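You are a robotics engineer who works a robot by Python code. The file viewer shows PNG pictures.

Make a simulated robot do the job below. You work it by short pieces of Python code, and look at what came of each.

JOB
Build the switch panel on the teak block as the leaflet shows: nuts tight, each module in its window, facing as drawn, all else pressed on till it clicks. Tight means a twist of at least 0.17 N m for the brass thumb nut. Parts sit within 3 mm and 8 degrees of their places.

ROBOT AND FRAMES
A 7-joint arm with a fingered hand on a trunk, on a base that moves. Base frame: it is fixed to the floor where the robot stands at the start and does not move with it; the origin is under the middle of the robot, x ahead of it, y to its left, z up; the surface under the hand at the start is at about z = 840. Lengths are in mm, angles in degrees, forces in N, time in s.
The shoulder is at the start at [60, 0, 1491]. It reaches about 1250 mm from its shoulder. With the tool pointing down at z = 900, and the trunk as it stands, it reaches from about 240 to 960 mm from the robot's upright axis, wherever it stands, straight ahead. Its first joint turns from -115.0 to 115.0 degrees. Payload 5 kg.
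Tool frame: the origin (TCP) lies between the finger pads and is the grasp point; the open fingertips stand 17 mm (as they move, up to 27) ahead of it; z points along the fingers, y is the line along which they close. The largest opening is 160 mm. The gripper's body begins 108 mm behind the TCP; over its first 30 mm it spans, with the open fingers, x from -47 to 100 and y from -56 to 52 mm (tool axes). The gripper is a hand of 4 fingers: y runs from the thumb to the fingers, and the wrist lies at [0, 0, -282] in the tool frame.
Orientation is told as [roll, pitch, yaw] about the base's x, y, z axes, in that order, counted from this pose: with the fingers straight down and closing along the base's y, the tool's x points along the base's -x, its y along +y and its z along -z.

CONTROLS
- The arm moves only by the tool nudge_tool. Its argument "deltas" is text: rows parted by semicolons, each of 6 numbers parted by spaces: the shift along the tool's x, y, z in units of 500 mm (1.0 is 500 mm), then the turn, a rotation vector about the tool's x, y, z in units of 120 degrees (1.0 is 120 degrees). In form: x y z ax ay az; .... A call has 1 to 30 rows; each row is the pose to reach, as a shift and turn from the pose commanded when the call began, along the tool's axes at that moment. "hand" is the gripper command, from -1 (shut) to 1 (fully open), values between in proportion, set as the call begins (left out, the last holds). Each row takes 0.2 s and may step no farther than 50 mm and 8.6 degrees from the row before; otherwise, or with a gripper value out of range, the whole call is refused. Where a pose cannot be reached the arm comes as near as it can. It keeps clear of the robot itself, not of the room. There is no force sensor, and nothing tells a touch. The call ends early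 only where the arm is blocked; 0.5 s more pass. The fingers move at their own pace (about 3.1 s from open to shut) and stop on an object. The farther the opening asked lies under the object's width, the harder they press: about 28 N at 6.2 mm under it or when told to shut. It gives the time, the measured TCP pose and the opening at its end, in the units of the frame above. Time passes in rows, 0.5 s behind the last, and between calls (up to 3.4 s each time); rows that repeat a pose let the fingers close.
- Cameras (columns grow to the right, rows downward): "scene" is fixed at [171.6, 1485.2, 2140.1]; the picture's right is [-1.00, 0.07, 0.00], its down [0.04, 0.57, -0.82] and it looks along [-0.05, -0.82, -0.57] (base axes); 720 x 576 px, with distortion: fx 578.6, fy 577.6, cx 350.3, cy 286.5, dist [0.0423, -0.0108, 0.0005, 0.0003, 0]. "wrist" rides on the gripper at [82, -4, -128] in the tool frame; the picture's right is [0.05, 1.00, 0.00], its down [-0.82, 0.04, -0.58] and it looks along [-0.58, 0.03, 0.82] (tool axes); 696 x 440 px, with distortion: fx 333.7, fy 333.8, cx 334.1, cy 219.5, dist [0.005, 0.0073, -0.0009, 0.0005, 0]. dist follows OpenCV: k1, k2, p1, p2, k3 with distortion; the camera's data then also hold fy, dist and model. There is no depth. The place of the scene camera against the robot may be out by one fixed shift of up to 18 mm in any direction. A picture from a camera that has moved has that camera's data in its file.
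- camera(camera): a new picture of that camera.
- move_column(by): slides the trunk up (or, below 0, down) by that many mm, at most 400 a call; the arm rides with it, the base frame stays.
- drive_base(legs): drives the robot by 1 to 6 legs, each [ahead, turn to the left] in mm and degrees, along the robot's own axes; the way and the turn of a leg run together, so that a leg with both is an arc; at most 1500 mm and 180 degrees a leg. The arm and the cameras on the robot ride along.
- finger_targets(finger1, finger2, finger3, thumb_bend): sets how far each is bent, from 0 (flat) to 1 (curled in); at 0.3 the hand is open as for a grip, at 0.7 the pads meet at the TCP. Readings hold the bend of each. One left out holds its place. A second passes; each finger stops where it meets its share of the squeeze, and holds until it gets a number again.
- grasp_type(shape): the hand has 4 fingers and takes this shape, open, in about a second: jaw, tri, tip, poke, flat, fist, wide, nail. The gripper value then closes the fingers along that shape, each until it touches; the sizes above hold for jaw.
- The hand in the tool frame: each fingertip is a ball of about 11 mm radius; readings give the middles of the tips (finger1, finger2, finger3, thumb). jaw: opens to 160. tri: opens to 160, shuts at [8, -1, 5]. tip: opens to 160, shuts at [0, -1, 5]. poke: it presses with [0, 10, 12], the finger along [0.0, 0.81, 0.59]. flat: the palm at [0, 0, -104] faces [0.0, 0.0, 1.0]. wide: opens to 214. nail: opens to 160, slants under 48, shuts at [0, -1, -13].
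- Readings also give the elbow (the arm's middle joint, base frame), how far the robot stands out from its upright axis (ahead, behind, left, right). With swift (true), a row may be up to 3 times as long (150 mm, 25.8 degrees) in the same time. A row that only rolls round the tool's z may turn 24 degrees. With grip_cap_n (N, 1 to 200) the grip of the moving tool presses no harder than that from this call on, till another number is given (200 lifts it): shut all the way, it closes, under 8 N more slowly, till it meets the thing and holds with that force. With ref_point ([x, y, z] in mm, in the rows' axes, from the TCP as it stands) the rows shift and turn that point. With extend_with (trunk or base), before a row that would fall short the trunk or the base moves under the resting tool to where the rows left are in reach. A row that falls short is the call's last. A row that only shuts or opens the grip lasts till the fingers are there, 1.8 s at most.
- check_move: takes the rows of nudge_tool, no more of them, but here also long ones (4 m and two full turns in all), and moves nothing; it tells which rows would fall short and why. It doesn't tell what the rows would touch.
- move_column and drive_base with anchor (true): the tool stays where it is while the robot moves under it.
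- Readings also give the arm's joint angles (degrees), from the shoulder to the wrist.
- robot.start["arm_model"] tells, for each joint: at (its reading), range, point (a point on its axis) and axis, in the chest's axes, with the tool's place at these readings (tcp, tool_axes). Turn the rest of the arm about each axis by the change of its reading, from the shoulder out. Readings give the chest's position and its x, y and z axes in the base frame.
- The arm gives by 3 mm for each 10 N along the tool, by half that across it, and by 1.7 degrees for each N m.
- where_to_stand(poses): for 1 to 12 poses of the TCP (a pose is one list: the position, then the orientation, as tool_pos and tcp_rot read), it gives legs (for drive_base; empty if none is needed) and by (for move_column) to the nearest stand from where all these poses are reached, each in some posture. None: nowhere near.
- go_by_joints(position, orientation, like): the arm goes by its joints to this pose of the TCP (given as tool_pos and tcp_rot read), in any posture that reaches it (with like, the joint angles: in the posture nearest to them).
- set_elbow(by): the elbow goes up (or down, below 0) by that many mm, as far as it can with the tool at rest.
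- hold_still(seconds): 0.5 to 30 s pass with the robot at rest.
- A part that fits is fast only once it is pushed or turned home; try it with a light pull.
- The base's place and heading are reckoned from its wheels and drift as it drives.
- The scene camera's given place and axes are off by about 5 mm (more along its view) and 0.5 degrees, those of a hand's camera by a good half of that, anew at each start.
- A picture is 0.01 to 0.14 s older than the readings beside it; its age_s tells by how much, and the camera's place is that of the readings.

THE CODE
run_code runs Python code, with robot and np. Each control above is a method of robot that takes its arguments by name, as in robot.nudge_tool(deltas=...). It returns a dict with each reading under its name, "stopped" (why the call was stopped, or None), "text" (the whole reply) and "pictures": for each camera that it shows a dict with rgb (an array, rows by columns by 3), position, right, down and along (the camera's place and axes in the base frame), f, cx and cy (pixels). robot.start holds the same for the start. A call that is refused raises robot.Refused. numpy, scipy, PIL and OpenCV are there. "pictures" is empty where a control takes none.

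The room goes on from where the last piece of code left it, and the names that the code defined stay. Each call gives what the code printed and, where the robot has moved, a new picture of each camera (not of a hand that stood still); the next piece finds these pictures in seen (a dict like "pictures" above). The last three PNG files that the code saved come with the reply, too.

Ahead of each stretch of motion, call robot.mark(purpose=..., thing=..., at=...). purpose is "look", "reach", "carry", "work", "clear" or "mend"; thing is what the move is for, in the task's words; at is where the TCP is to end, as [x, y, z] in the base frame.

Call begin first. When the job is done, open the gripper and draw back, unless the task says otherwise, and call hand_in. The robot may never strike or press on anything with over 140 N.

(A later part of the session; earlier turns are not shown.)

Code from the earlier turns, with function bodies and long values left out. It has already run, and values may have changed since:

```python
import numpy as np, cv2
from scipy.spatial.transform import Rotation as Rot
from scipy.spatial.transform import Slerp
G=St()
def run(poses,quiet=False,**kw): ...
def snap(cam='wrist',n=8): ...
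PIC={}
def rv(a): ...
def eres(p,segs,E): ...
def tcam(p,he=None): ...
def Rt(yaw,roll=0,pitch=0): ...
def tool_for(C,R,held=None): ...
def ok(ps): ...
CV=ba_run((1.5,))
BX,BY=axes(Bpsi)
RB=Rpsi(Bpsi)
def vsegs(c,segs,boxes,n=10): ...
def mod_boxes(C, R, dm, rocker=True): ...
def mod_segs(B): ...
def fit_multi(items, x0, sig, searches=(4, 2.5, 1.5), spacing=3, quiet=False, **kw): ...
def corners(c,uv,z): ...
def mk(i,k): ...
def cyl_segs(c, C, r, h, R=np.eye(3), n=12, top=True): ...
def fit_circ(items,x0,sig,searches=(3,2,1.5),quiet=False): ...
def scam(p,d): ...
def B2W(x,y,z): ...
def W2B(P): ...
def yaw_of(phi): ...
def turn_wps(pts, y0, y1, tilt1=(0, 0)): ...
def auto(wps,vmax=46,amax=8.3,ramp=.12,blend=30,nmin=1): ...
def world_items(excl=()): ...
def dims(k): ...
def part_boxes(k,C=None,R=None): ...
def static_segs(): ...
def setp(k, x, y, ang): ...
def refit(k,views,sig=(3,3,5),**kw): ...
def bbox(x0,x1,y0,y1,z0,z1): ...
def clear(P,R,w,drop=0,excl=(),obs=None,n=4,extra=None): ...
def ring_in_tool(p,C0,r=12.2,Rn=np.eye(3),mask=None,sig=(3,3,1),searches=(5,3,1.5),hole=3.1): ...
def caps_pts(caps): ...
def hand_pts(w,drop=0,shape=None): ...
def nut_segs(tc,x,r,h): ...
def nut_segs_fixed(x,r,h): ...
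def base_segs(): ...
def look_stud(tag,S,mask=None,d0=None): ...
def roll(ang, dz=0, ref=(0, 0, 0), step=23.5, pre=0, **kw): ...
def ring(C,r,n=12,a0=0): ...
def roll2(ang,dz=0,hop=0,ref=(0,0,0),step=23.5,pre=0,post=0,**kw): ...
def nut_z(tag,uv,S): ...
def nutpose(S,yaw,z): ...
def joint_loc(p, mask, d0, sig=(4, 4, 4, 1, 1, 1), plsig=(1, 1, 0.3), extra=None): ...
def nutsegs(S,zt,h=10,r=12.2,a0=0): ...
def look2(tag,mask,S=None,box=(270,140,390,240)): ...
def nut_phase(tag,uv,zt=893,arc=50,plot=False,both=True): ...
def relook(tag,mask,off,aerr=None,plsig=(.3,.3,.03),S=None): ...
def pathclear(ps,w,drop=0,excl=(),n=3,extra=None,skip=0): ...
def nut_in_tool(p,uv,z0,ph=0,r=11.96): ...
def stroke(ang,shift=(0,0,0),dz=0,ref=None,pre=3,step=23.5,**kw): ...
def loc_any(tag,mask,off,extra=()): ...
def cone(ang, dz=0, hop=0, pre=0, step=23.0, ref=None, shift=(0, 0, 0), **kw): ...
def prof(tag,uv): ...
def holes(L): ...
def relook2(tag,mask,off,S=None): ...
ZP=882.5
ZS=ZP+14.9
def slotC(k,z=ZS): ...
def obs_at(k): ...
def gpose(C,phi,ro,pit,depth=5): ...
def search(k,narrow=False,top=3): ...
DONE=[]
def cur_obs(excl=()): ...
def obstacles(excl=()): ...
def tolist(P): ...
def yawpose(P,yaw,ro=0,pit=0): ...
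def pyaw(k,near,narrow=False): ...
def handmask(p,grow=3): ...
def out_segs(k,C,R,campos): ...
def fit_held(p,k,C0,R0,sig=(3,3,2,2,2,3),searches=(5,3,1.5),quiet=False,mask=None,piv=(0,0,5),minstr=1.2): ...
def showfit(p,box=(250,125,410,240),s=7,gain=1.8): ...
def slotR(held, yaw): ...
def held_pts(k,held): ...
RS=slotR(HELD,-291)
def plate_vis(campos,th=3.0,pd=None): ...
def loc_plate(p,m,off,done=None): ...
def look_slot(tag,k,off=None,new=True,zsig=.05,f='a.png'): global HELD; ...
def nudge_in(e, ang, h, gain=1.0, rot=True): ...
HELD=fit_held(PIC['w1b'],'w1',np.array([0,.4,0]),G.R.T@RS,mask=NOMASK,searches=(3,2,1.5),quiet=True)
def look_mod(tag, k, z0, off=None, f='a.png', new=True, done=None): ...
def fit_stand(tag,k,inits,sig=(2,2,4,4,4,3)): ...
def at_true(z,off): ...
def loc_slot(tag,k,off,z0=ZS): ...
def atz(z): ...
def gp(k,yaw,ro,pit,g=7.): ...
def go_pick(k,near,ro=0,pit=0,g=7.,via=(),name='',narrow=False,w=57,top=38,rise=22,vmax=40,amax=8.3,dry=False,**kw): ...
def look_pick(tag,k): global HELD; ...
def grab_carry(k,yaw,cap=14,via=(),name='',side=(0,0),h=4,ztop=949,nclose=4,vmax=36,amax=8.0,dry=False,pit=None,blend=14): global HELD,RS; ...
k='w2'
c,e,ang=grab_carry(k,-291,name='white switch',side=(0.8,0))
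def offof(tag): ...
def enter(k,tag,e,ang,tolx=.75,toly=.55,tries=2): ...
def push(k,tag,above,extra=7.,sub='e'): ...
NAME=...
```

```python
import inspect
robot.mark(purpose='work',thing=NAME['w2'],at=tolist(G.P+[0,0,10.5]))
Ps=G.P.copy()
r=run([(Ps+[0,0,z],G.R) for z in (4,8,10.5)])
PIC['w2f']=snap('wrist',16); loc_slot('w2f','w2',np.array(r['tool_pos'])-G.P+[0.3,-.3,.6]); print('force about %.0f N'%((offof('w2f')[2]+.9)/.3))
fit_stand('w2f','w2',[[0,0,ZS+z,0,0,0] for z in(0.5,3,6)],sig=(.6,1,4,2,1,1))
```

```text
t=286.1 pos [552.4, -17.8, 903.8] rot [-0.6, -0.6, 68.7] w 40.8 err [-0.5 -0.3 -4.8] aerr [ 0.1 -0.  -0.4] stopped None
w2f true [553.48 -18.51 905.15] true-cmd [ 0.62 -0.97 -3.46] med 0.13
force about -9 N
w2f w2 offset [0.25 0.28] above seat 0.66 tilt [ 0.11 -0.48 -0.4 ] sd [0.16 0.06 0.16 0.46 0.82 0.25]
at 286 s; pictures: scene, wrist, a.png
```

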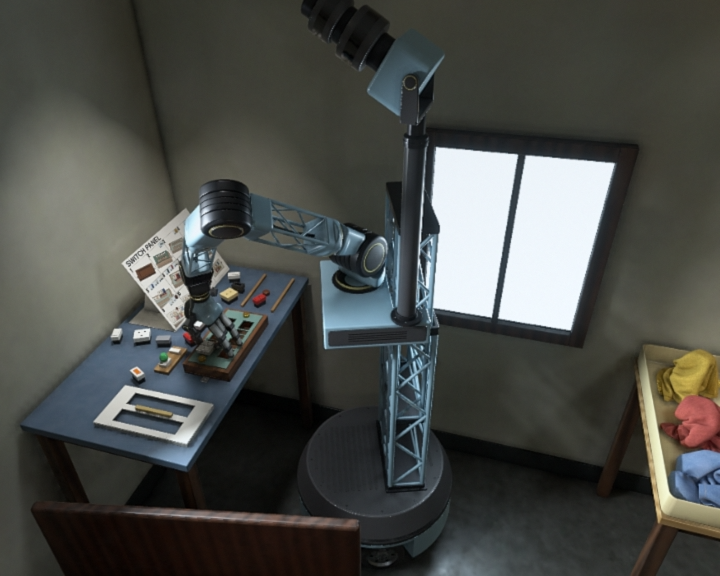

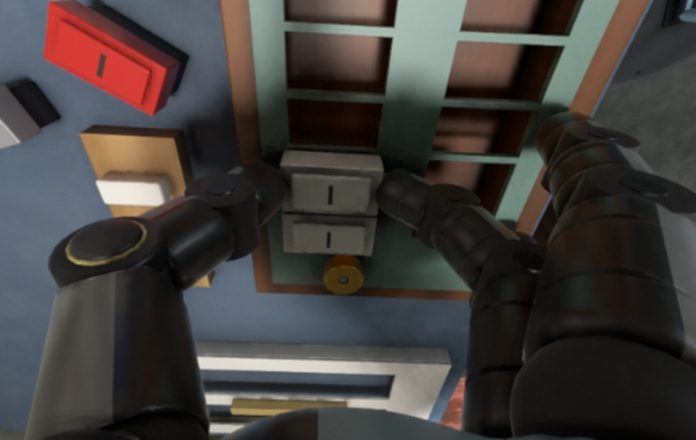

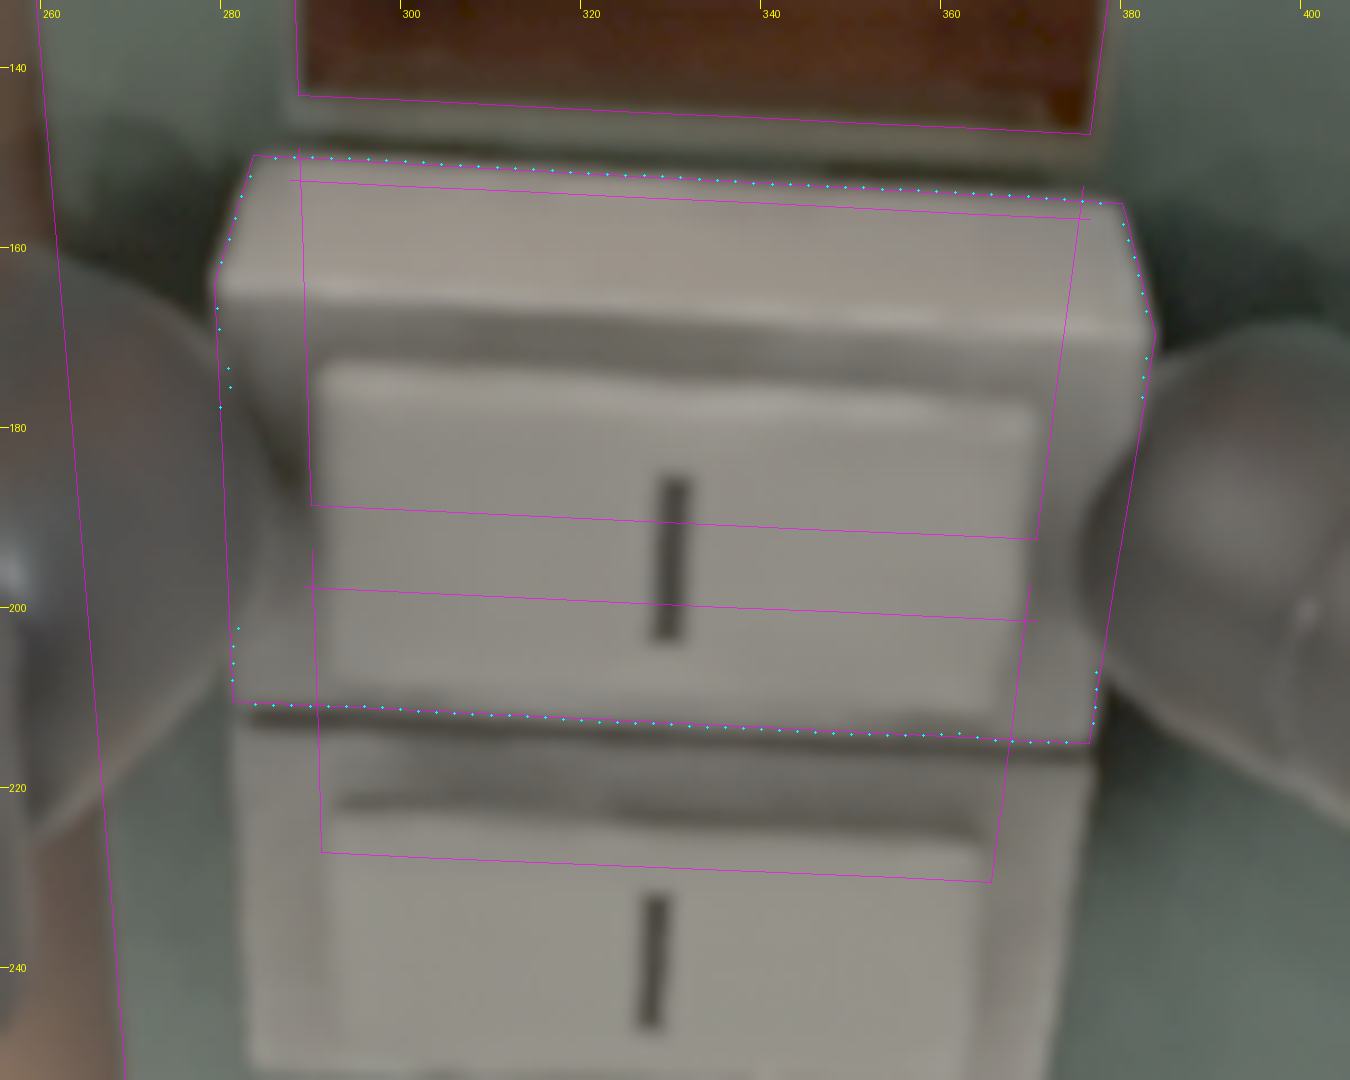

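```python
DONE.append('w2')
search('orange')
print(G.last.get('joint angles'))
go_pick('orange',-318,0,0,name=NAME['orange'],dry=True)
go_pick('orange',-318,-3,0,name=NAME['orange'],dry=True,via=[(G.P+[20,8,45],Rt(-294))])
print(robot.start['arm_model'])
```

```text
orange  phi 63 (12.0, -3, 0, (18.0, 'cover', 'th'), (20.7, 'cover', 'th'))
orange  phi 243 (12.0, -3, 0, (21.7, 'cover', 'f2'), (13.8, 'cover', 'idle'))
[-42.7, 53.0, -53.7, 128.7, 76.0, 41.8, 133.7]
would fall short: row 8, 9, 10 (row 8: joint 7 at its end (1 is at the shoulder); short by 37.0 mm and 4.0 degrees; another posture of the arm reaches the last pose; with extend_with the robot looks for a place from which the rows are in reach)
fingertips at the last pose, as now bent (base frame): [[683.0, 123.0, 877.0], [749.0, 94.0, 876.0], [728.0, 162.0, 878.0], [791.0, 46.0, 878.0]]
yaw -318.4372979192675 10 [(5.4, 'orange', 'th', 9), (10.6, 'w1', 'f2', 2), (10.8, 'lamp', 'th', 4), (15.1, 'w2', 'f2', 2), (17.8, 'nuts', 'f2', 3)] False
would fall short: row 8, 9, 10 (row 8: joint 7 at its end (1 is at the shoulder); short by 37.0 mm and 4.0 degrees; another posture of the arm reaches the last pose; with extend_with the robot looks for a place from which the rows are in reach)
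fingertips at the last pose, as now bent (base frame): [[683.0, 123.0, 882.0], [749.0, 94.0, 877.0], [728.0, 162.0, 883.0], [791.0, 46.0, 876.0]]
yaw -318.4372979192675 10 [(5.1, 'orange', 'th', 9), (18.7, 'lamp', 'th', 5), (23.1, 'table', 'th', 9), (25.3, 'cover', 'f2', 9), (31.2, 'w1', 'f2', 2)] False
{'at': [45.13, 37.65, 1.66, 120.27, -2.72, 22.12, -131.3], 'range': [[-112.0, 112.0], [-18.0, 155.0], [-147.0, 147.0], [2.0, 147.0], [-164.0, 164.0], [-115.0, 115.0], [-172.0, 172.0]], 'point': [[59.9, 0.1, -99.9], [59.9, 0.1, 0.1], [124.4, -64.7, 118.7], [300.0, -239.2, 369.0], [370.4, -303.8, 248.6], [459.0, -381.7, -41.6], [459.0, -381.7, -111.6]], 'axis': [[0.0001, -0.0001, -1.0], [0.7087, 0.7056, 0.0], [0.4309, -0.4328, 0.7919], [0.6921, 0.7215, 0.0177], [0.2828, -0.2486, -0.9264], [0.6599, 0.7514, -0.0001], [-0.0001, -0.0001, -1.0]], 'slides': [False, False, False, False, False, False, False], 'tcp': [459.0, -381.7, -323.4], 'tool_axes': [[-1.0, -0.0002, 0.0001], [-0.0002, 1.0, -0.0001], [-0.0001, -0.0001, -1.0]]}
at 286 s; pictures: scene, wrist
```

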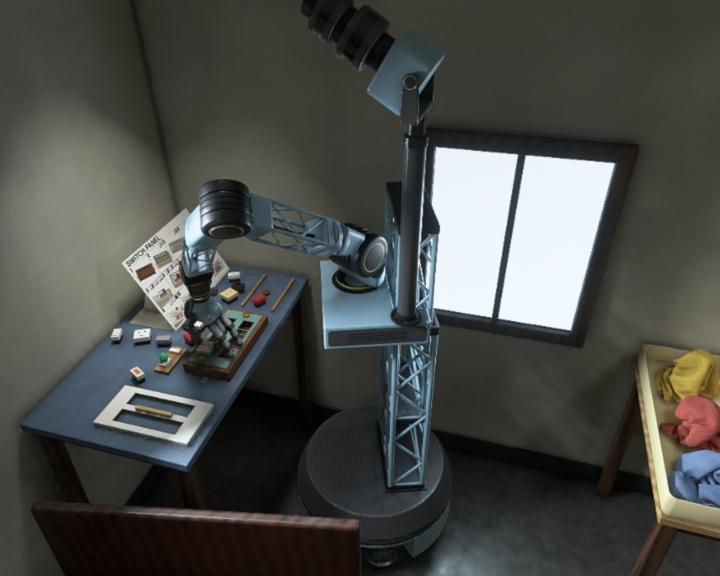

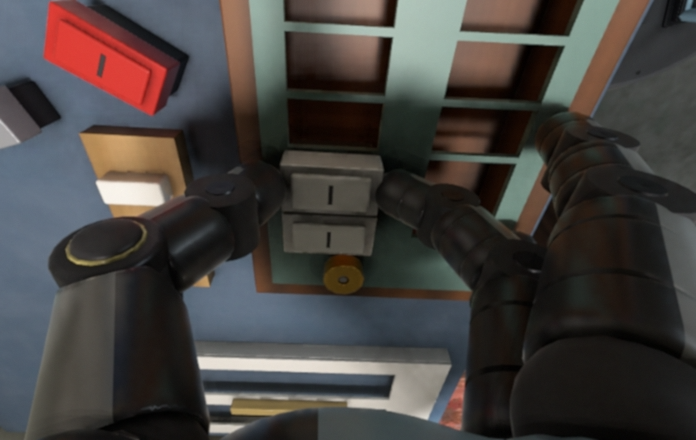

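```python
Pg,Rg=gp('orange',pyaw('orange',-138),0,0)
print(Pg)
via=[(np.r_[G.P[:2]+.12*(Pg-G.P)[:2],950],Rt(-280)),(np.r_[G.P[:2]+.92*(Pg-G.P)[:2],945],Rt(-150))]
go_pick('orange',-138,0,0,name=NAME['orange'],dry=True,via=via)
```

```text
[767.45  71.72 882.2 ]
yaw -138.4372979192675 24 [(3.8, 'orange', 'f2', 23), (19.6, 'w2', 'f2', 2), (21.6, 'w1', 'f2', 2), (22.5, 'cover', 'th', 23), (25.3, 'table', 'f2', 23)] True
at 286 s; pictures: scene, wrist
```

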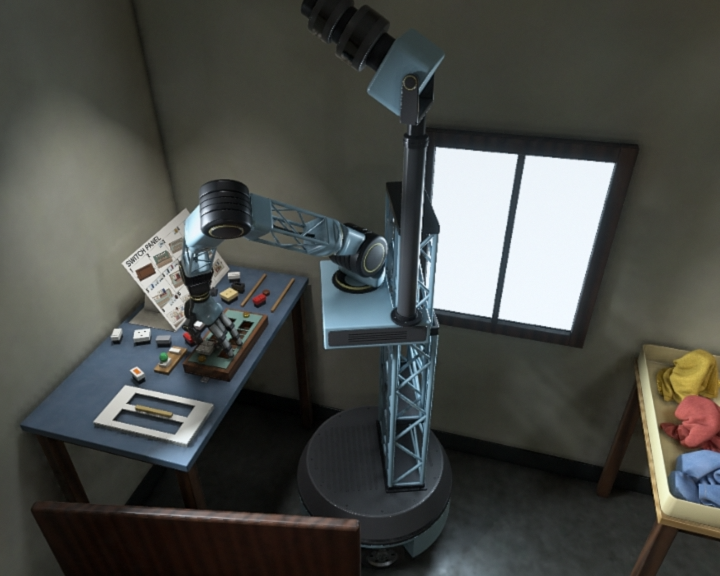

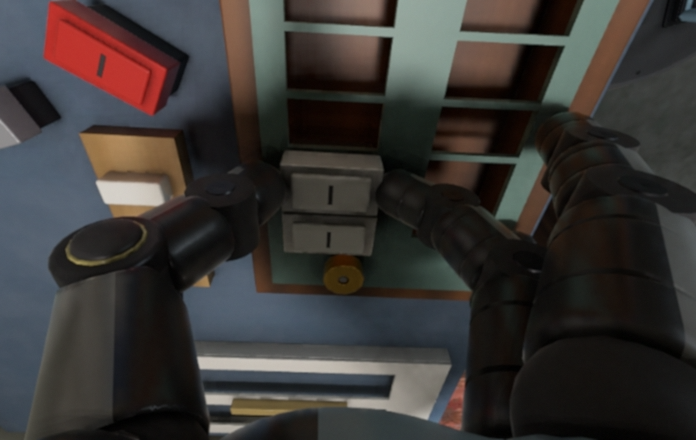

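```python
p=go_pick('orange',-138,0,0,name=NAME['orange'],via=via)
```

```text
yaw -138.4372979192675 24 [(3.8, 'orange', 'f2', 23), (19.6, 'w2', 'f2', 2), (21.6, 'w1', 'f2', 2), (22.5, 'cover', 'th', 23), (25.3, 'table', 'f2', 23)] True
t=291.3 pos [767.8, 70.9, 882.0] rot [-0.1, 0.1, -138.6] w 57.7 err [ 0.4 -0.8 -0.2] aerr [ 0.1 -0.  -0.2] stopped None
orange in tool [ 1.17 -0.18  7.78] err [0.87 0.12 0.78] dyaw 0.6 med 0.18 | top vs pinch (world) [ 0.73  0.49 -2.78]
at 291 s; pictures: scene, wrist, a.png
```

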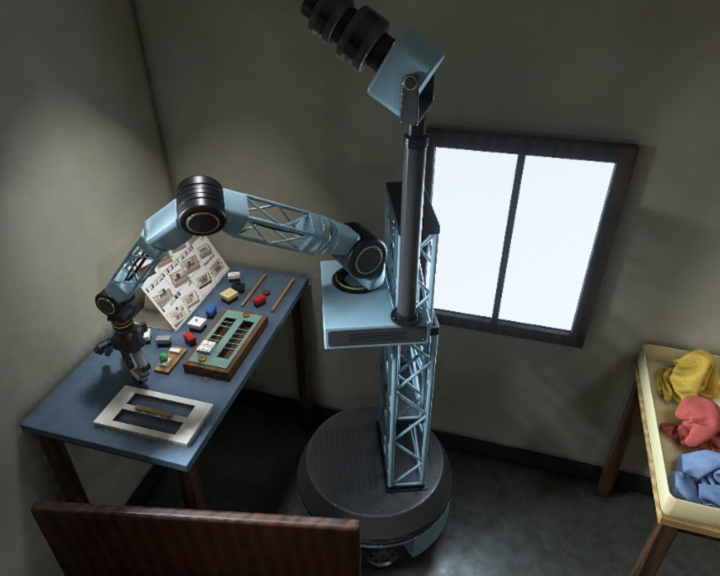

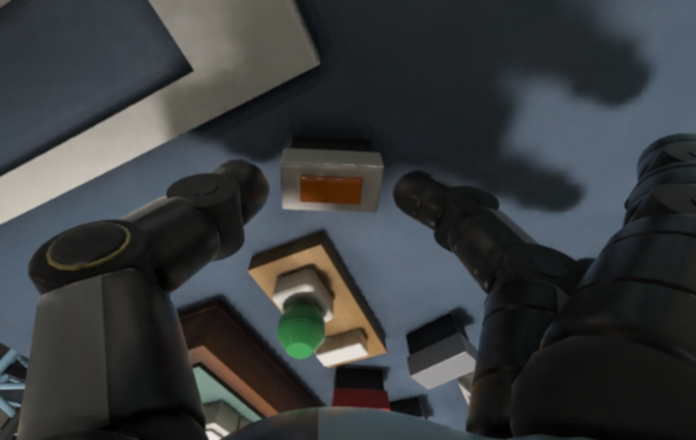

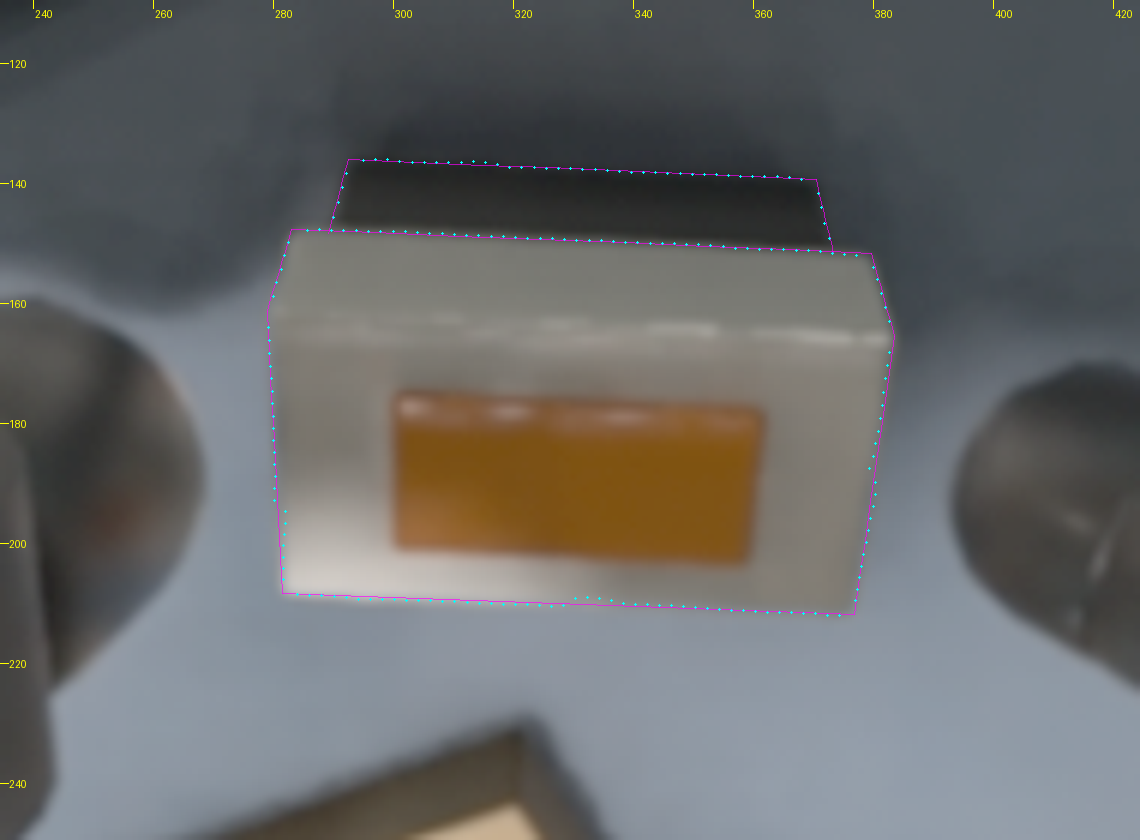

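```python
grab_carry('orange',-111,name=NAME['orange'],side=(0.8,0),dry=True)
```

```text
11 [(3.1, 'w2', 'held', 9), (5.0, 'block', 'held', 10), (6.3, 'w1', 'held', 7), (7.6, 'lamp', 'held', 4), (27.9, 'cover', 'held', 0)] True
at 291 s; pictures: scene, wrist
```

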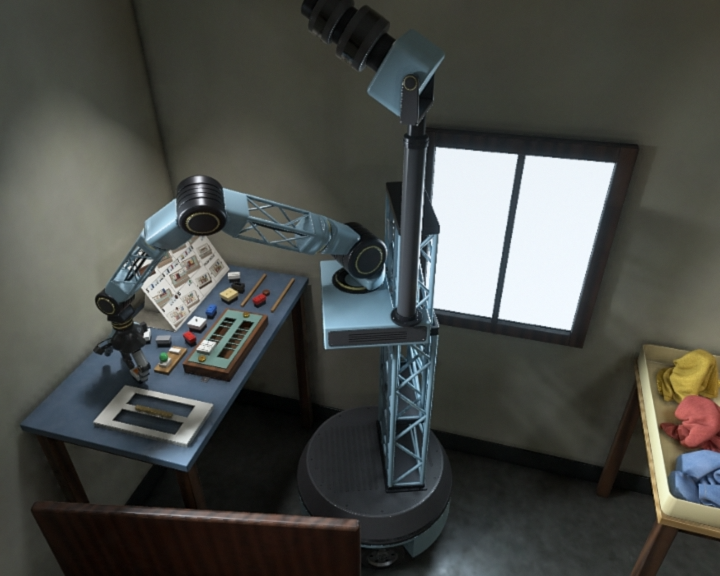

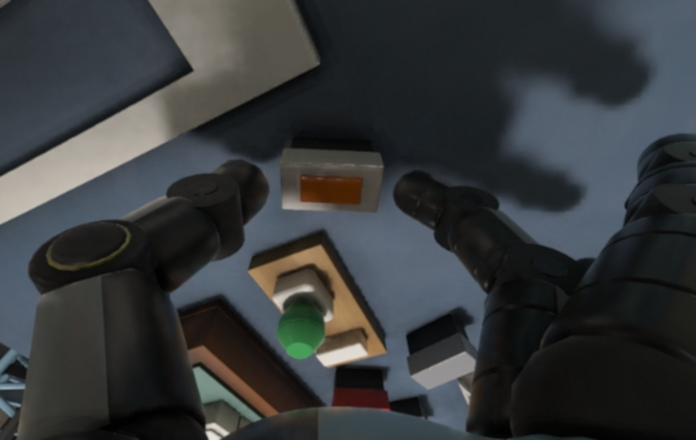

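```python
grab_carry('orange',-111,name=NAME['orange'],side=(0.8,0),ztop=964,dry=True)
c,e,ang=grab_carry('orange',-111,name=NAME['orange'],side=(0.8,0),ztop=964)
```

```text
12 [(3.1, 'w2', 'held', 11), (5.0, 'block', 'held', 11), (21.4, 'w1', 'held', 8), (22.6, 'lamp', 'held', 4), (27.9, 'cover', 'held', 0)] True
12 [(3.1, 'w2', 'held', 11), (5.0, 'block', 'held', 11), (21.4, 'w1', 'held', 8), (22.6, 'lamp', 'held', 4), (27.9, 'cover', 'held', 0)] True
t=295.4 pos [542.3, -42.7, 928.5] rot [-0.1, -0.1, -112.1] w 41.2 err [-0.8 -0.6 -0.9] aerr [ 0.2 -0.  -0.5] stopped None
[[29.6, 94.5, 4.7], [0.0, 29.9, 6.1], [-30.0, 94.3, 3.7], [0.5, -31.5, 4.3]]
in grip [-1.25 -0.2   6.46] expected [0.3 0.2 7. ] turned [-2.13  5.98 -0.88]
orangeb held [-1.25 -0.17  6.45] (0.16) | bottom vs window [-1.19 -0.85  4.45] tilt [2.   6.13 0.38] | true-cmd [-0.91 -0.42 -1.32] med 0.11 n 436
at 295 s; pictures: scene, wrist, b.png, a.png
```

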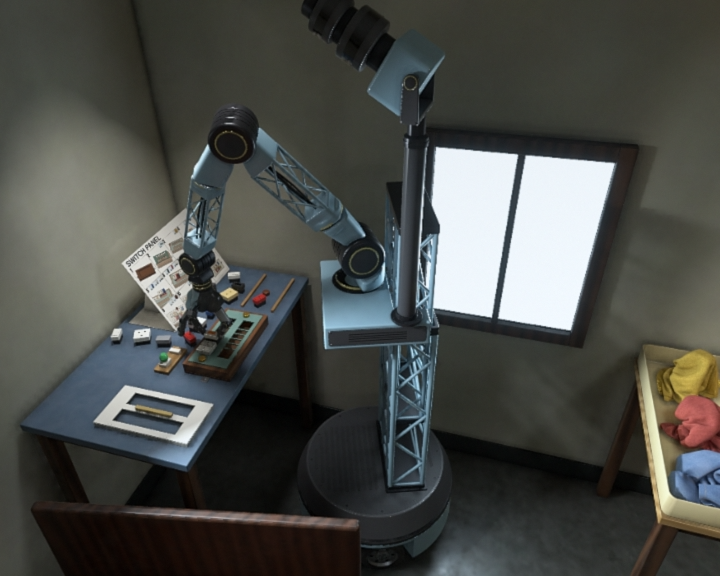

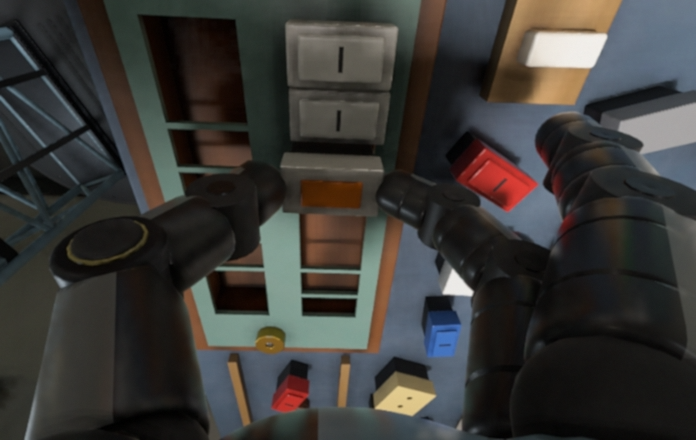

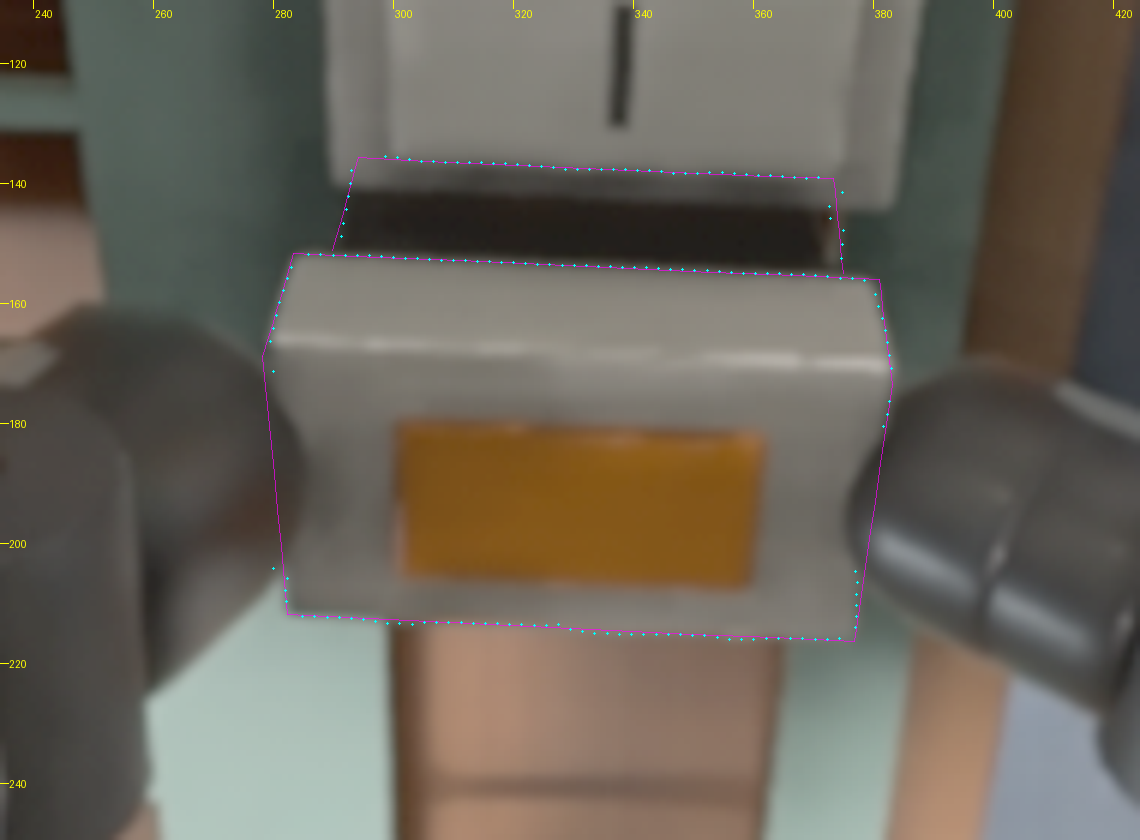

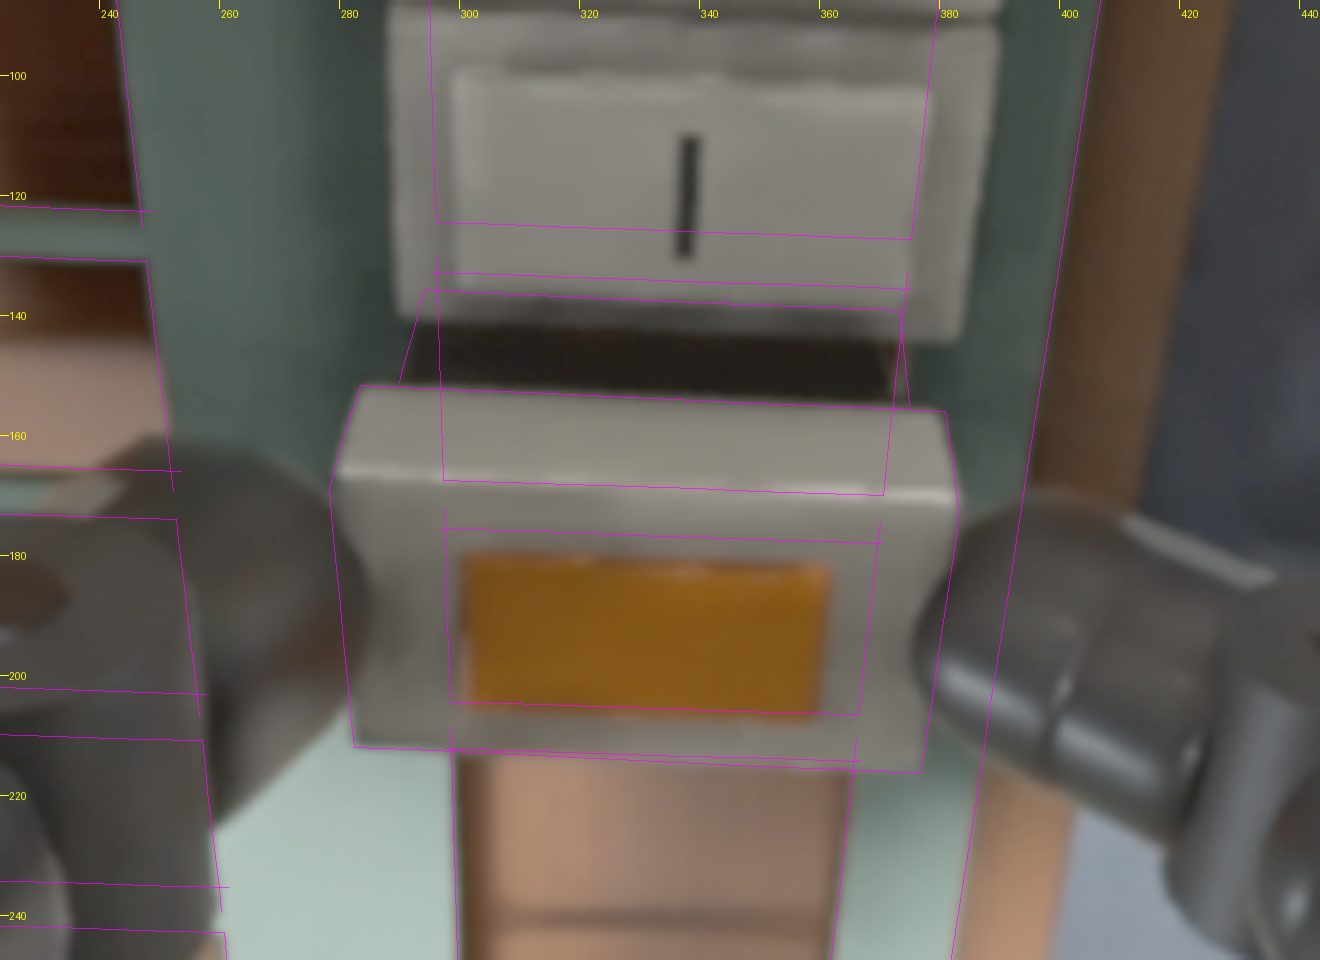

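```python
def done_boxes(k=None): return sum([part_boxes(n,slotC(n),RB) for n in DONE if n!=k],[])
def fit_held(p,k,C0,R0_,sig=(3,3,2,2,2,3),searches=(5,3,1.5),quiet=False,mask=None,piv=(0,0,5),minstr=1.2):
    t=tcam(p); m=handmask(p,1) if mask is None else mask; piv=np.array(piv,float)
    Pt,Rtl=p['cmd'][0]+G.off,p['cmd'][1]
    bx=[(Rtl.T@(C-Pt),Rtl.T@Rb,np.array(h)+[1.2,1.2,1.2]) for C,Rb,h in done_boxes(k)]
    def T(x): Q=rv(x[3:]); return piv+Q@(C0-piv)+x[:3],Q@R0_
    x=fit_multi([(t,m,lambda x:(out_segs(k,*T(x),t['position']),bx))],np.zeros(6),sig,searches,spacing=2,quiet=True,minstr=minstr); C,R=T(x)
    S=out_segs(k,C,R,t['position']); G.S=S
    if not quiet: print(k,'in tool',C,'drot',x[3:],'sd',G.sd)
    return C,R
Rg=G.R.T@RS
for sg in (1,3):
    hh=fit_held(PIC['orangeb'],'orange',np.array([.3,.2,7]),HELD[1]@np.eye(3) if False else rv([2.13,-5.98,.88])@HELD[1],sig=(2,2,1,sg,sg,2),mask=handmask(PIC['orangeb'],-4))
showfit(PIC['orangeb'],box=(235,110,425,250),s=6).save('b.png')
```

```text
orange in tool [-0.67 -0.12  6.88] drot [-1.05  0.62 -0.17] sd [0.18 0.06 0.17 0.29 0.75 0.18]
orange in tool [-0.81 -0.14  6.88] drot [-1.29  1.49 -0.31] sd [0.21 0.06 0.16 0.28 0.96 0.19]
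at 295 s; pictures: b.png
```

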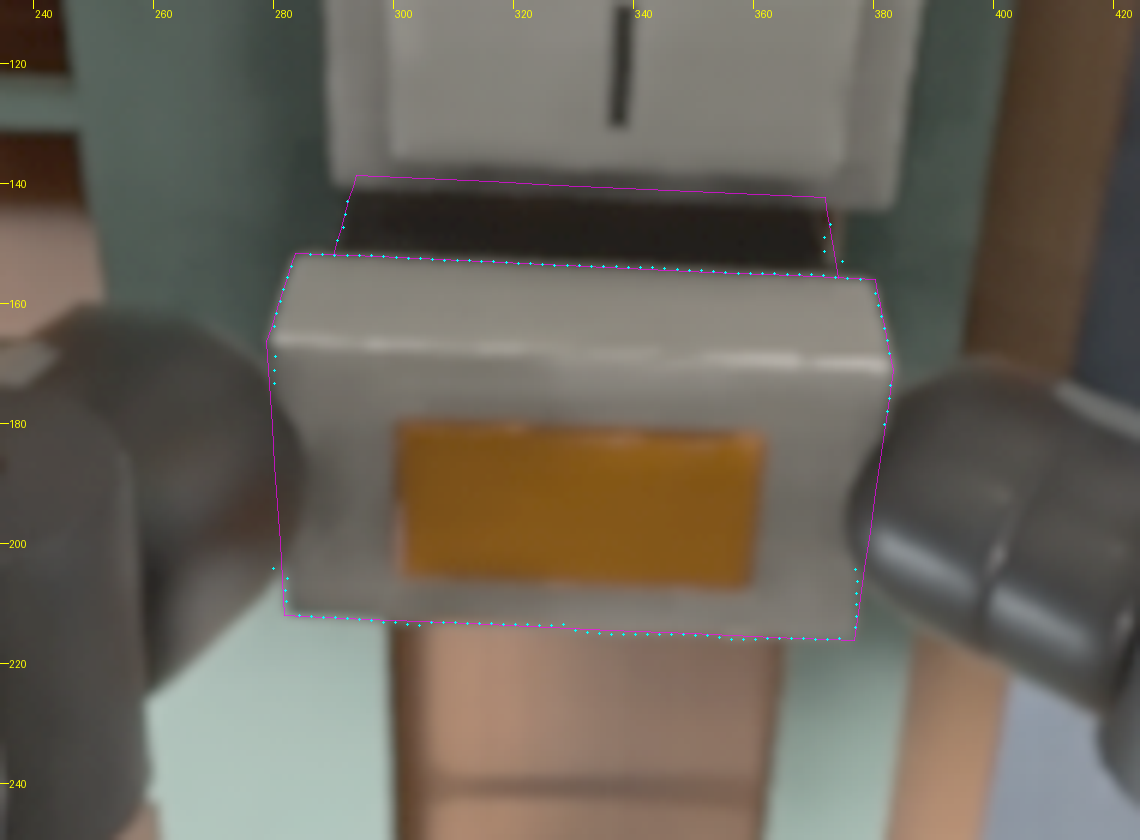

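```python
HELD=fit_held(PIC['orangeb'],'orange',np.array([.3,.2,7]),rv([2.13,-5.98,.88])@HELD[1],sig=(2,2,1,1,.7,2),mask=handmask(PIC['orangeb'],-4))
src=inspect.getsource(look_slot).replace("sig=(2,2,zsig,1.5,2,2)","sig=(2,2,zsig,*G.hs)")
G.hs=(.4,.3,1); exec(src)
c,e,ang=look_slot('orangeb','orange',new=False)
```

```text
orange in tool [-0.64 -0.14  6.88] drot [-1.06  0.36 -0.17] sd [0.16 0.06 0.17 0.28 0.6  0.18]
orangeb held [-0.65 -0.11  6.88] (0.21) | bottom vs window [ 1.57 -1.44  3.82] tilt [ 0.89  0.62 -0.28] | true-cmd [-0.91 -0.42 -1.32] med 0.11 n 436
at 295 s; pictures: a.png
```

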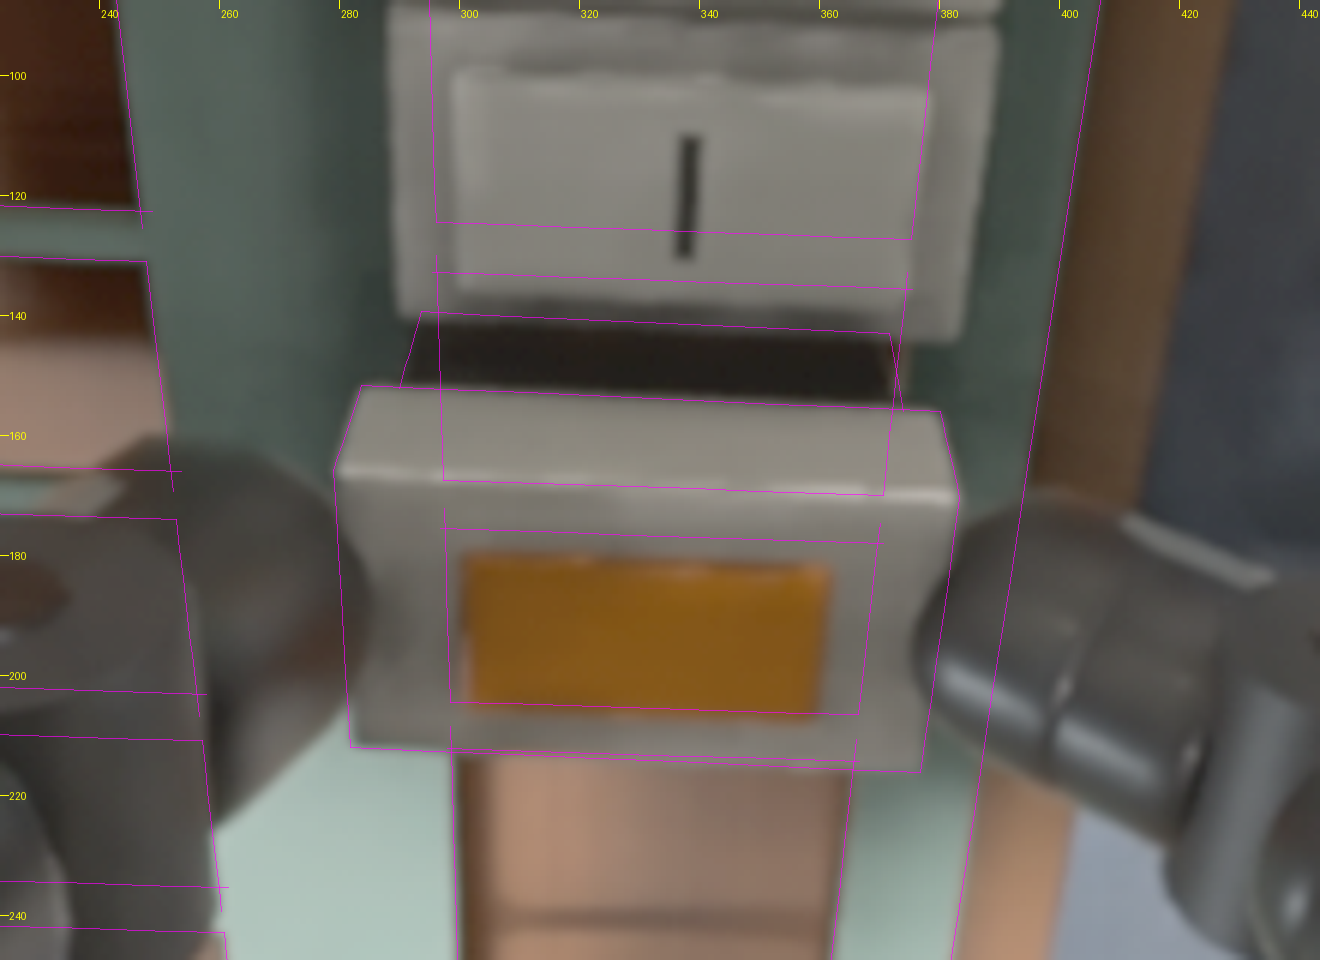

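```python
out=enter('orange','orangeb',e,ang)
print(out)
```

```text
orangec held [-0.66 -0.08  6.88] (0.14) | bottom vs window [0.75 0.42 0.5 ] tilt [ 0.78 -0.    0.25] | true-cmd [-0.83 -0.88 -1.81] med 0.12 n 451
oranged true [544.68 -40.71 920.26] true-cmd [-0.49 -0.28 -1.82] med 0.13
oranged orange offset [-0.16 -0.18] above seat 16.41 tilt [ 0.09  1.17 -0.04] sd [0.21 0.07 0.17 0.52 1.39 0.3 ]
give [-0.68  0.11 -0.01]
('oranged', array([ -0.16,  -0.18, 913.81,   0.09,   1.17,  -0.04]), array([ 0.34,  0.6 , -0.01]), True)
at 297 s; pictures: scene, wrist, a.png
```

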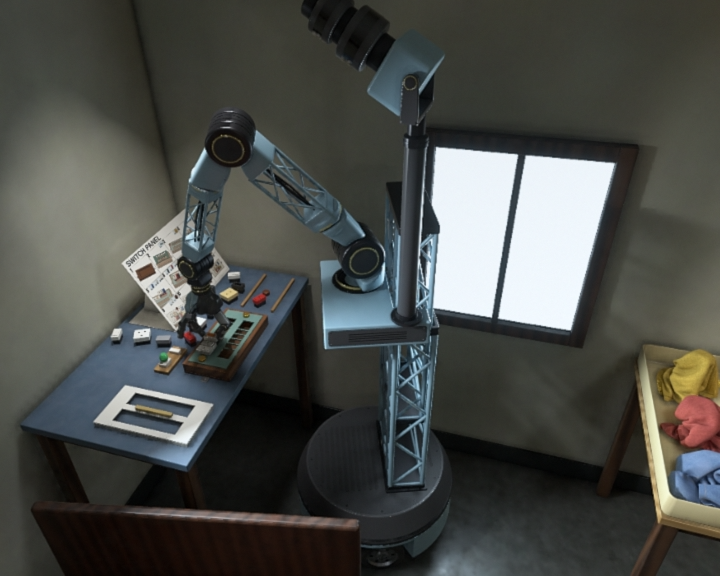

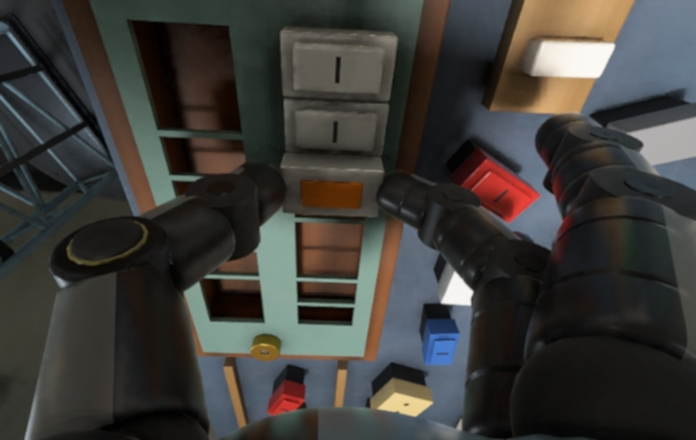

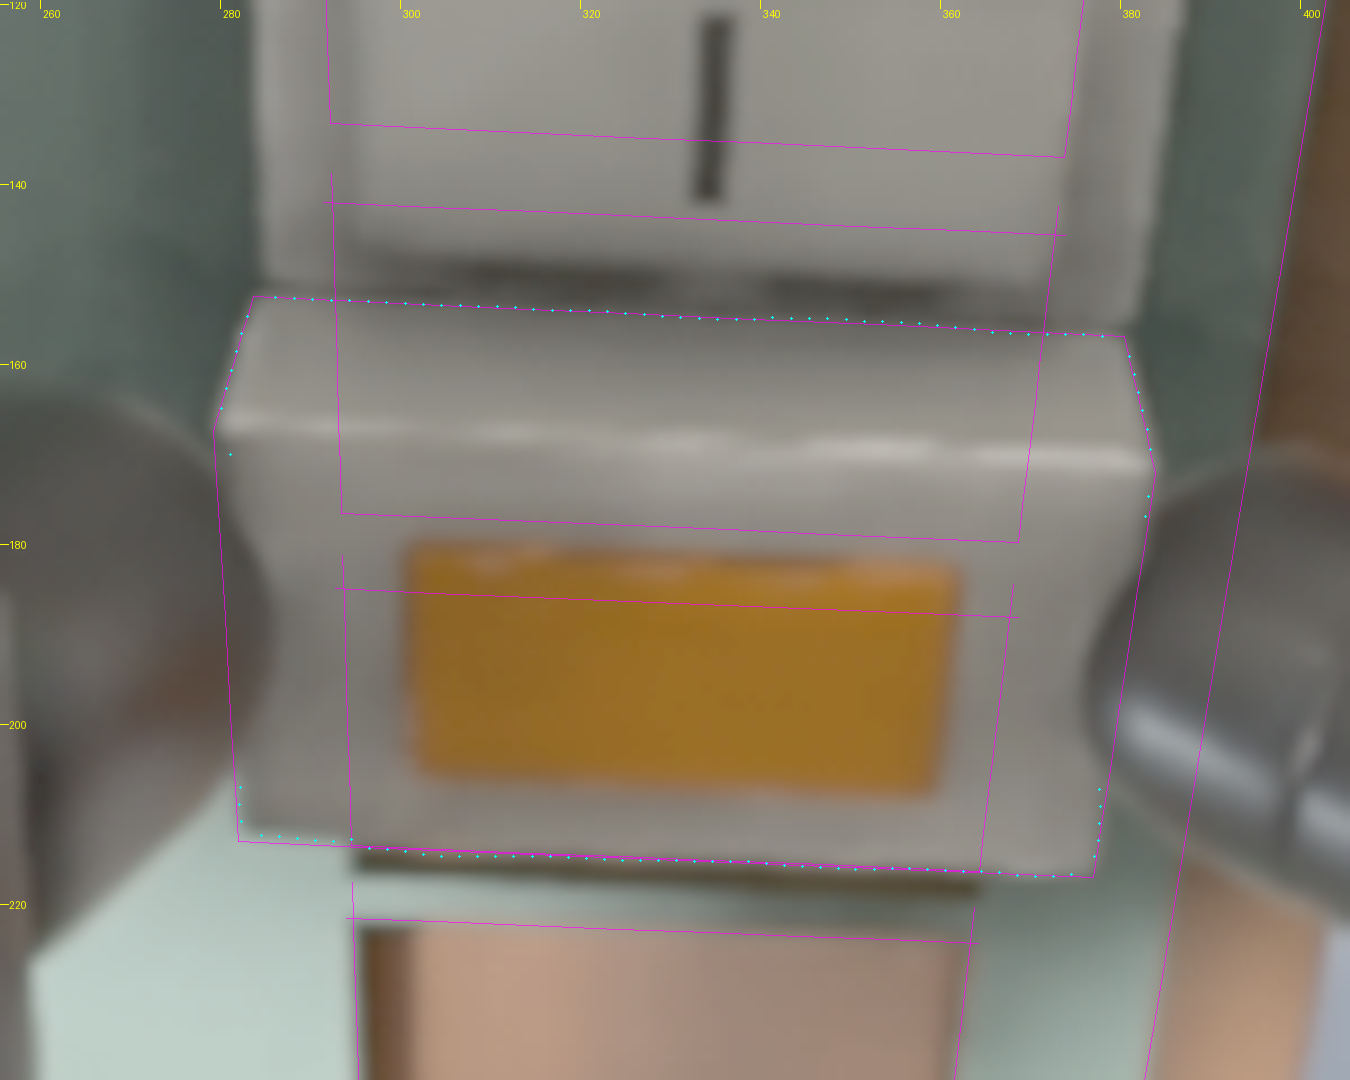

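```python
print(clear(G.P+G.off-[0,0,19],G.R,42,18,excl=('orange',)))
G.P0=G.P.copy()
def push(k,tag,above,extra=7.,sub='e',shift=(0,0),free=None):
    robot.mark(purpose='work',thing=NAME[k],at=tolist(G.P-[0,0,above]))
    tot=above+extra; n=int(np.ceil(tot/4.5)); zs=np.linspace(0,tot,n+1)[1:]; Ps=G.P+shift[0]*BX+shift[1]*BY
    G.free=offof(tag)[2] if free is None else free
    r=run([(Ps-[0,0,z],G.R) for z in zs]); print(r['fingertips'])
    return look_seat(k,k+sub)
def look_seat(k,t,zs=(0.5,3,6)):
    PIC[t]=snap('wrist',16); loc_slot(t,k,np.array(G.last['tool_pos'])-G.P+[0.3,-.3,.3]); print('force about %.0f N'%((offof(t)[2]-G.free)/.3))
    return t,fit_stand(t,k,[[0,0,ZS+z,0,0,0] for z in zs],sig=(.6,1,4,2,1,1))
def pull(k,up=10.5,sub='f'):
    robot.mark(purpose='work',thing=NAME[k],at=tolist(G.P+[0,0,up])); Ps=G.P.copy()
    run([(Ps+[0,0,z*up],G.R) for z in (.4,.78,1)]); return look_seat(k,k+sub)
push('orange','oranged',15.8,shift=(0.3,0))
```

```text
[(1.7, 'block', 'f2'), (3.0, 'w2', 'th'), (7.4, 'red1', 'idle'), (21.9, 'fuse', 'idle')]
t=298.4 pos [545.6, -40.5, 902.5] rot [-0.3, -0.7, -111.6] w 42.3 err [0.5 0.2 3.2] aerr [-0.2 -0.2 -0.2] stopped None
[[29.6, 94.5, 4.7], [0.0, 29.9, 6.1], [-30.0, 94.3, 3.7], [0.1, -32.5, 2.9]]
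orangee true [544.33 -41.16 902.76] true-cmd [-0.74 -0.45  3.47] med 0.15
force about 18 N
orangee orange offset [ 0.26 -0.18] above seat -0.17 tilt [-0.06 -0.53 -0.62] sd [0.23 0.07 0.31 0.52 0.9  0.32]
at 298 s; pictures: scene, wrist, a.png
```

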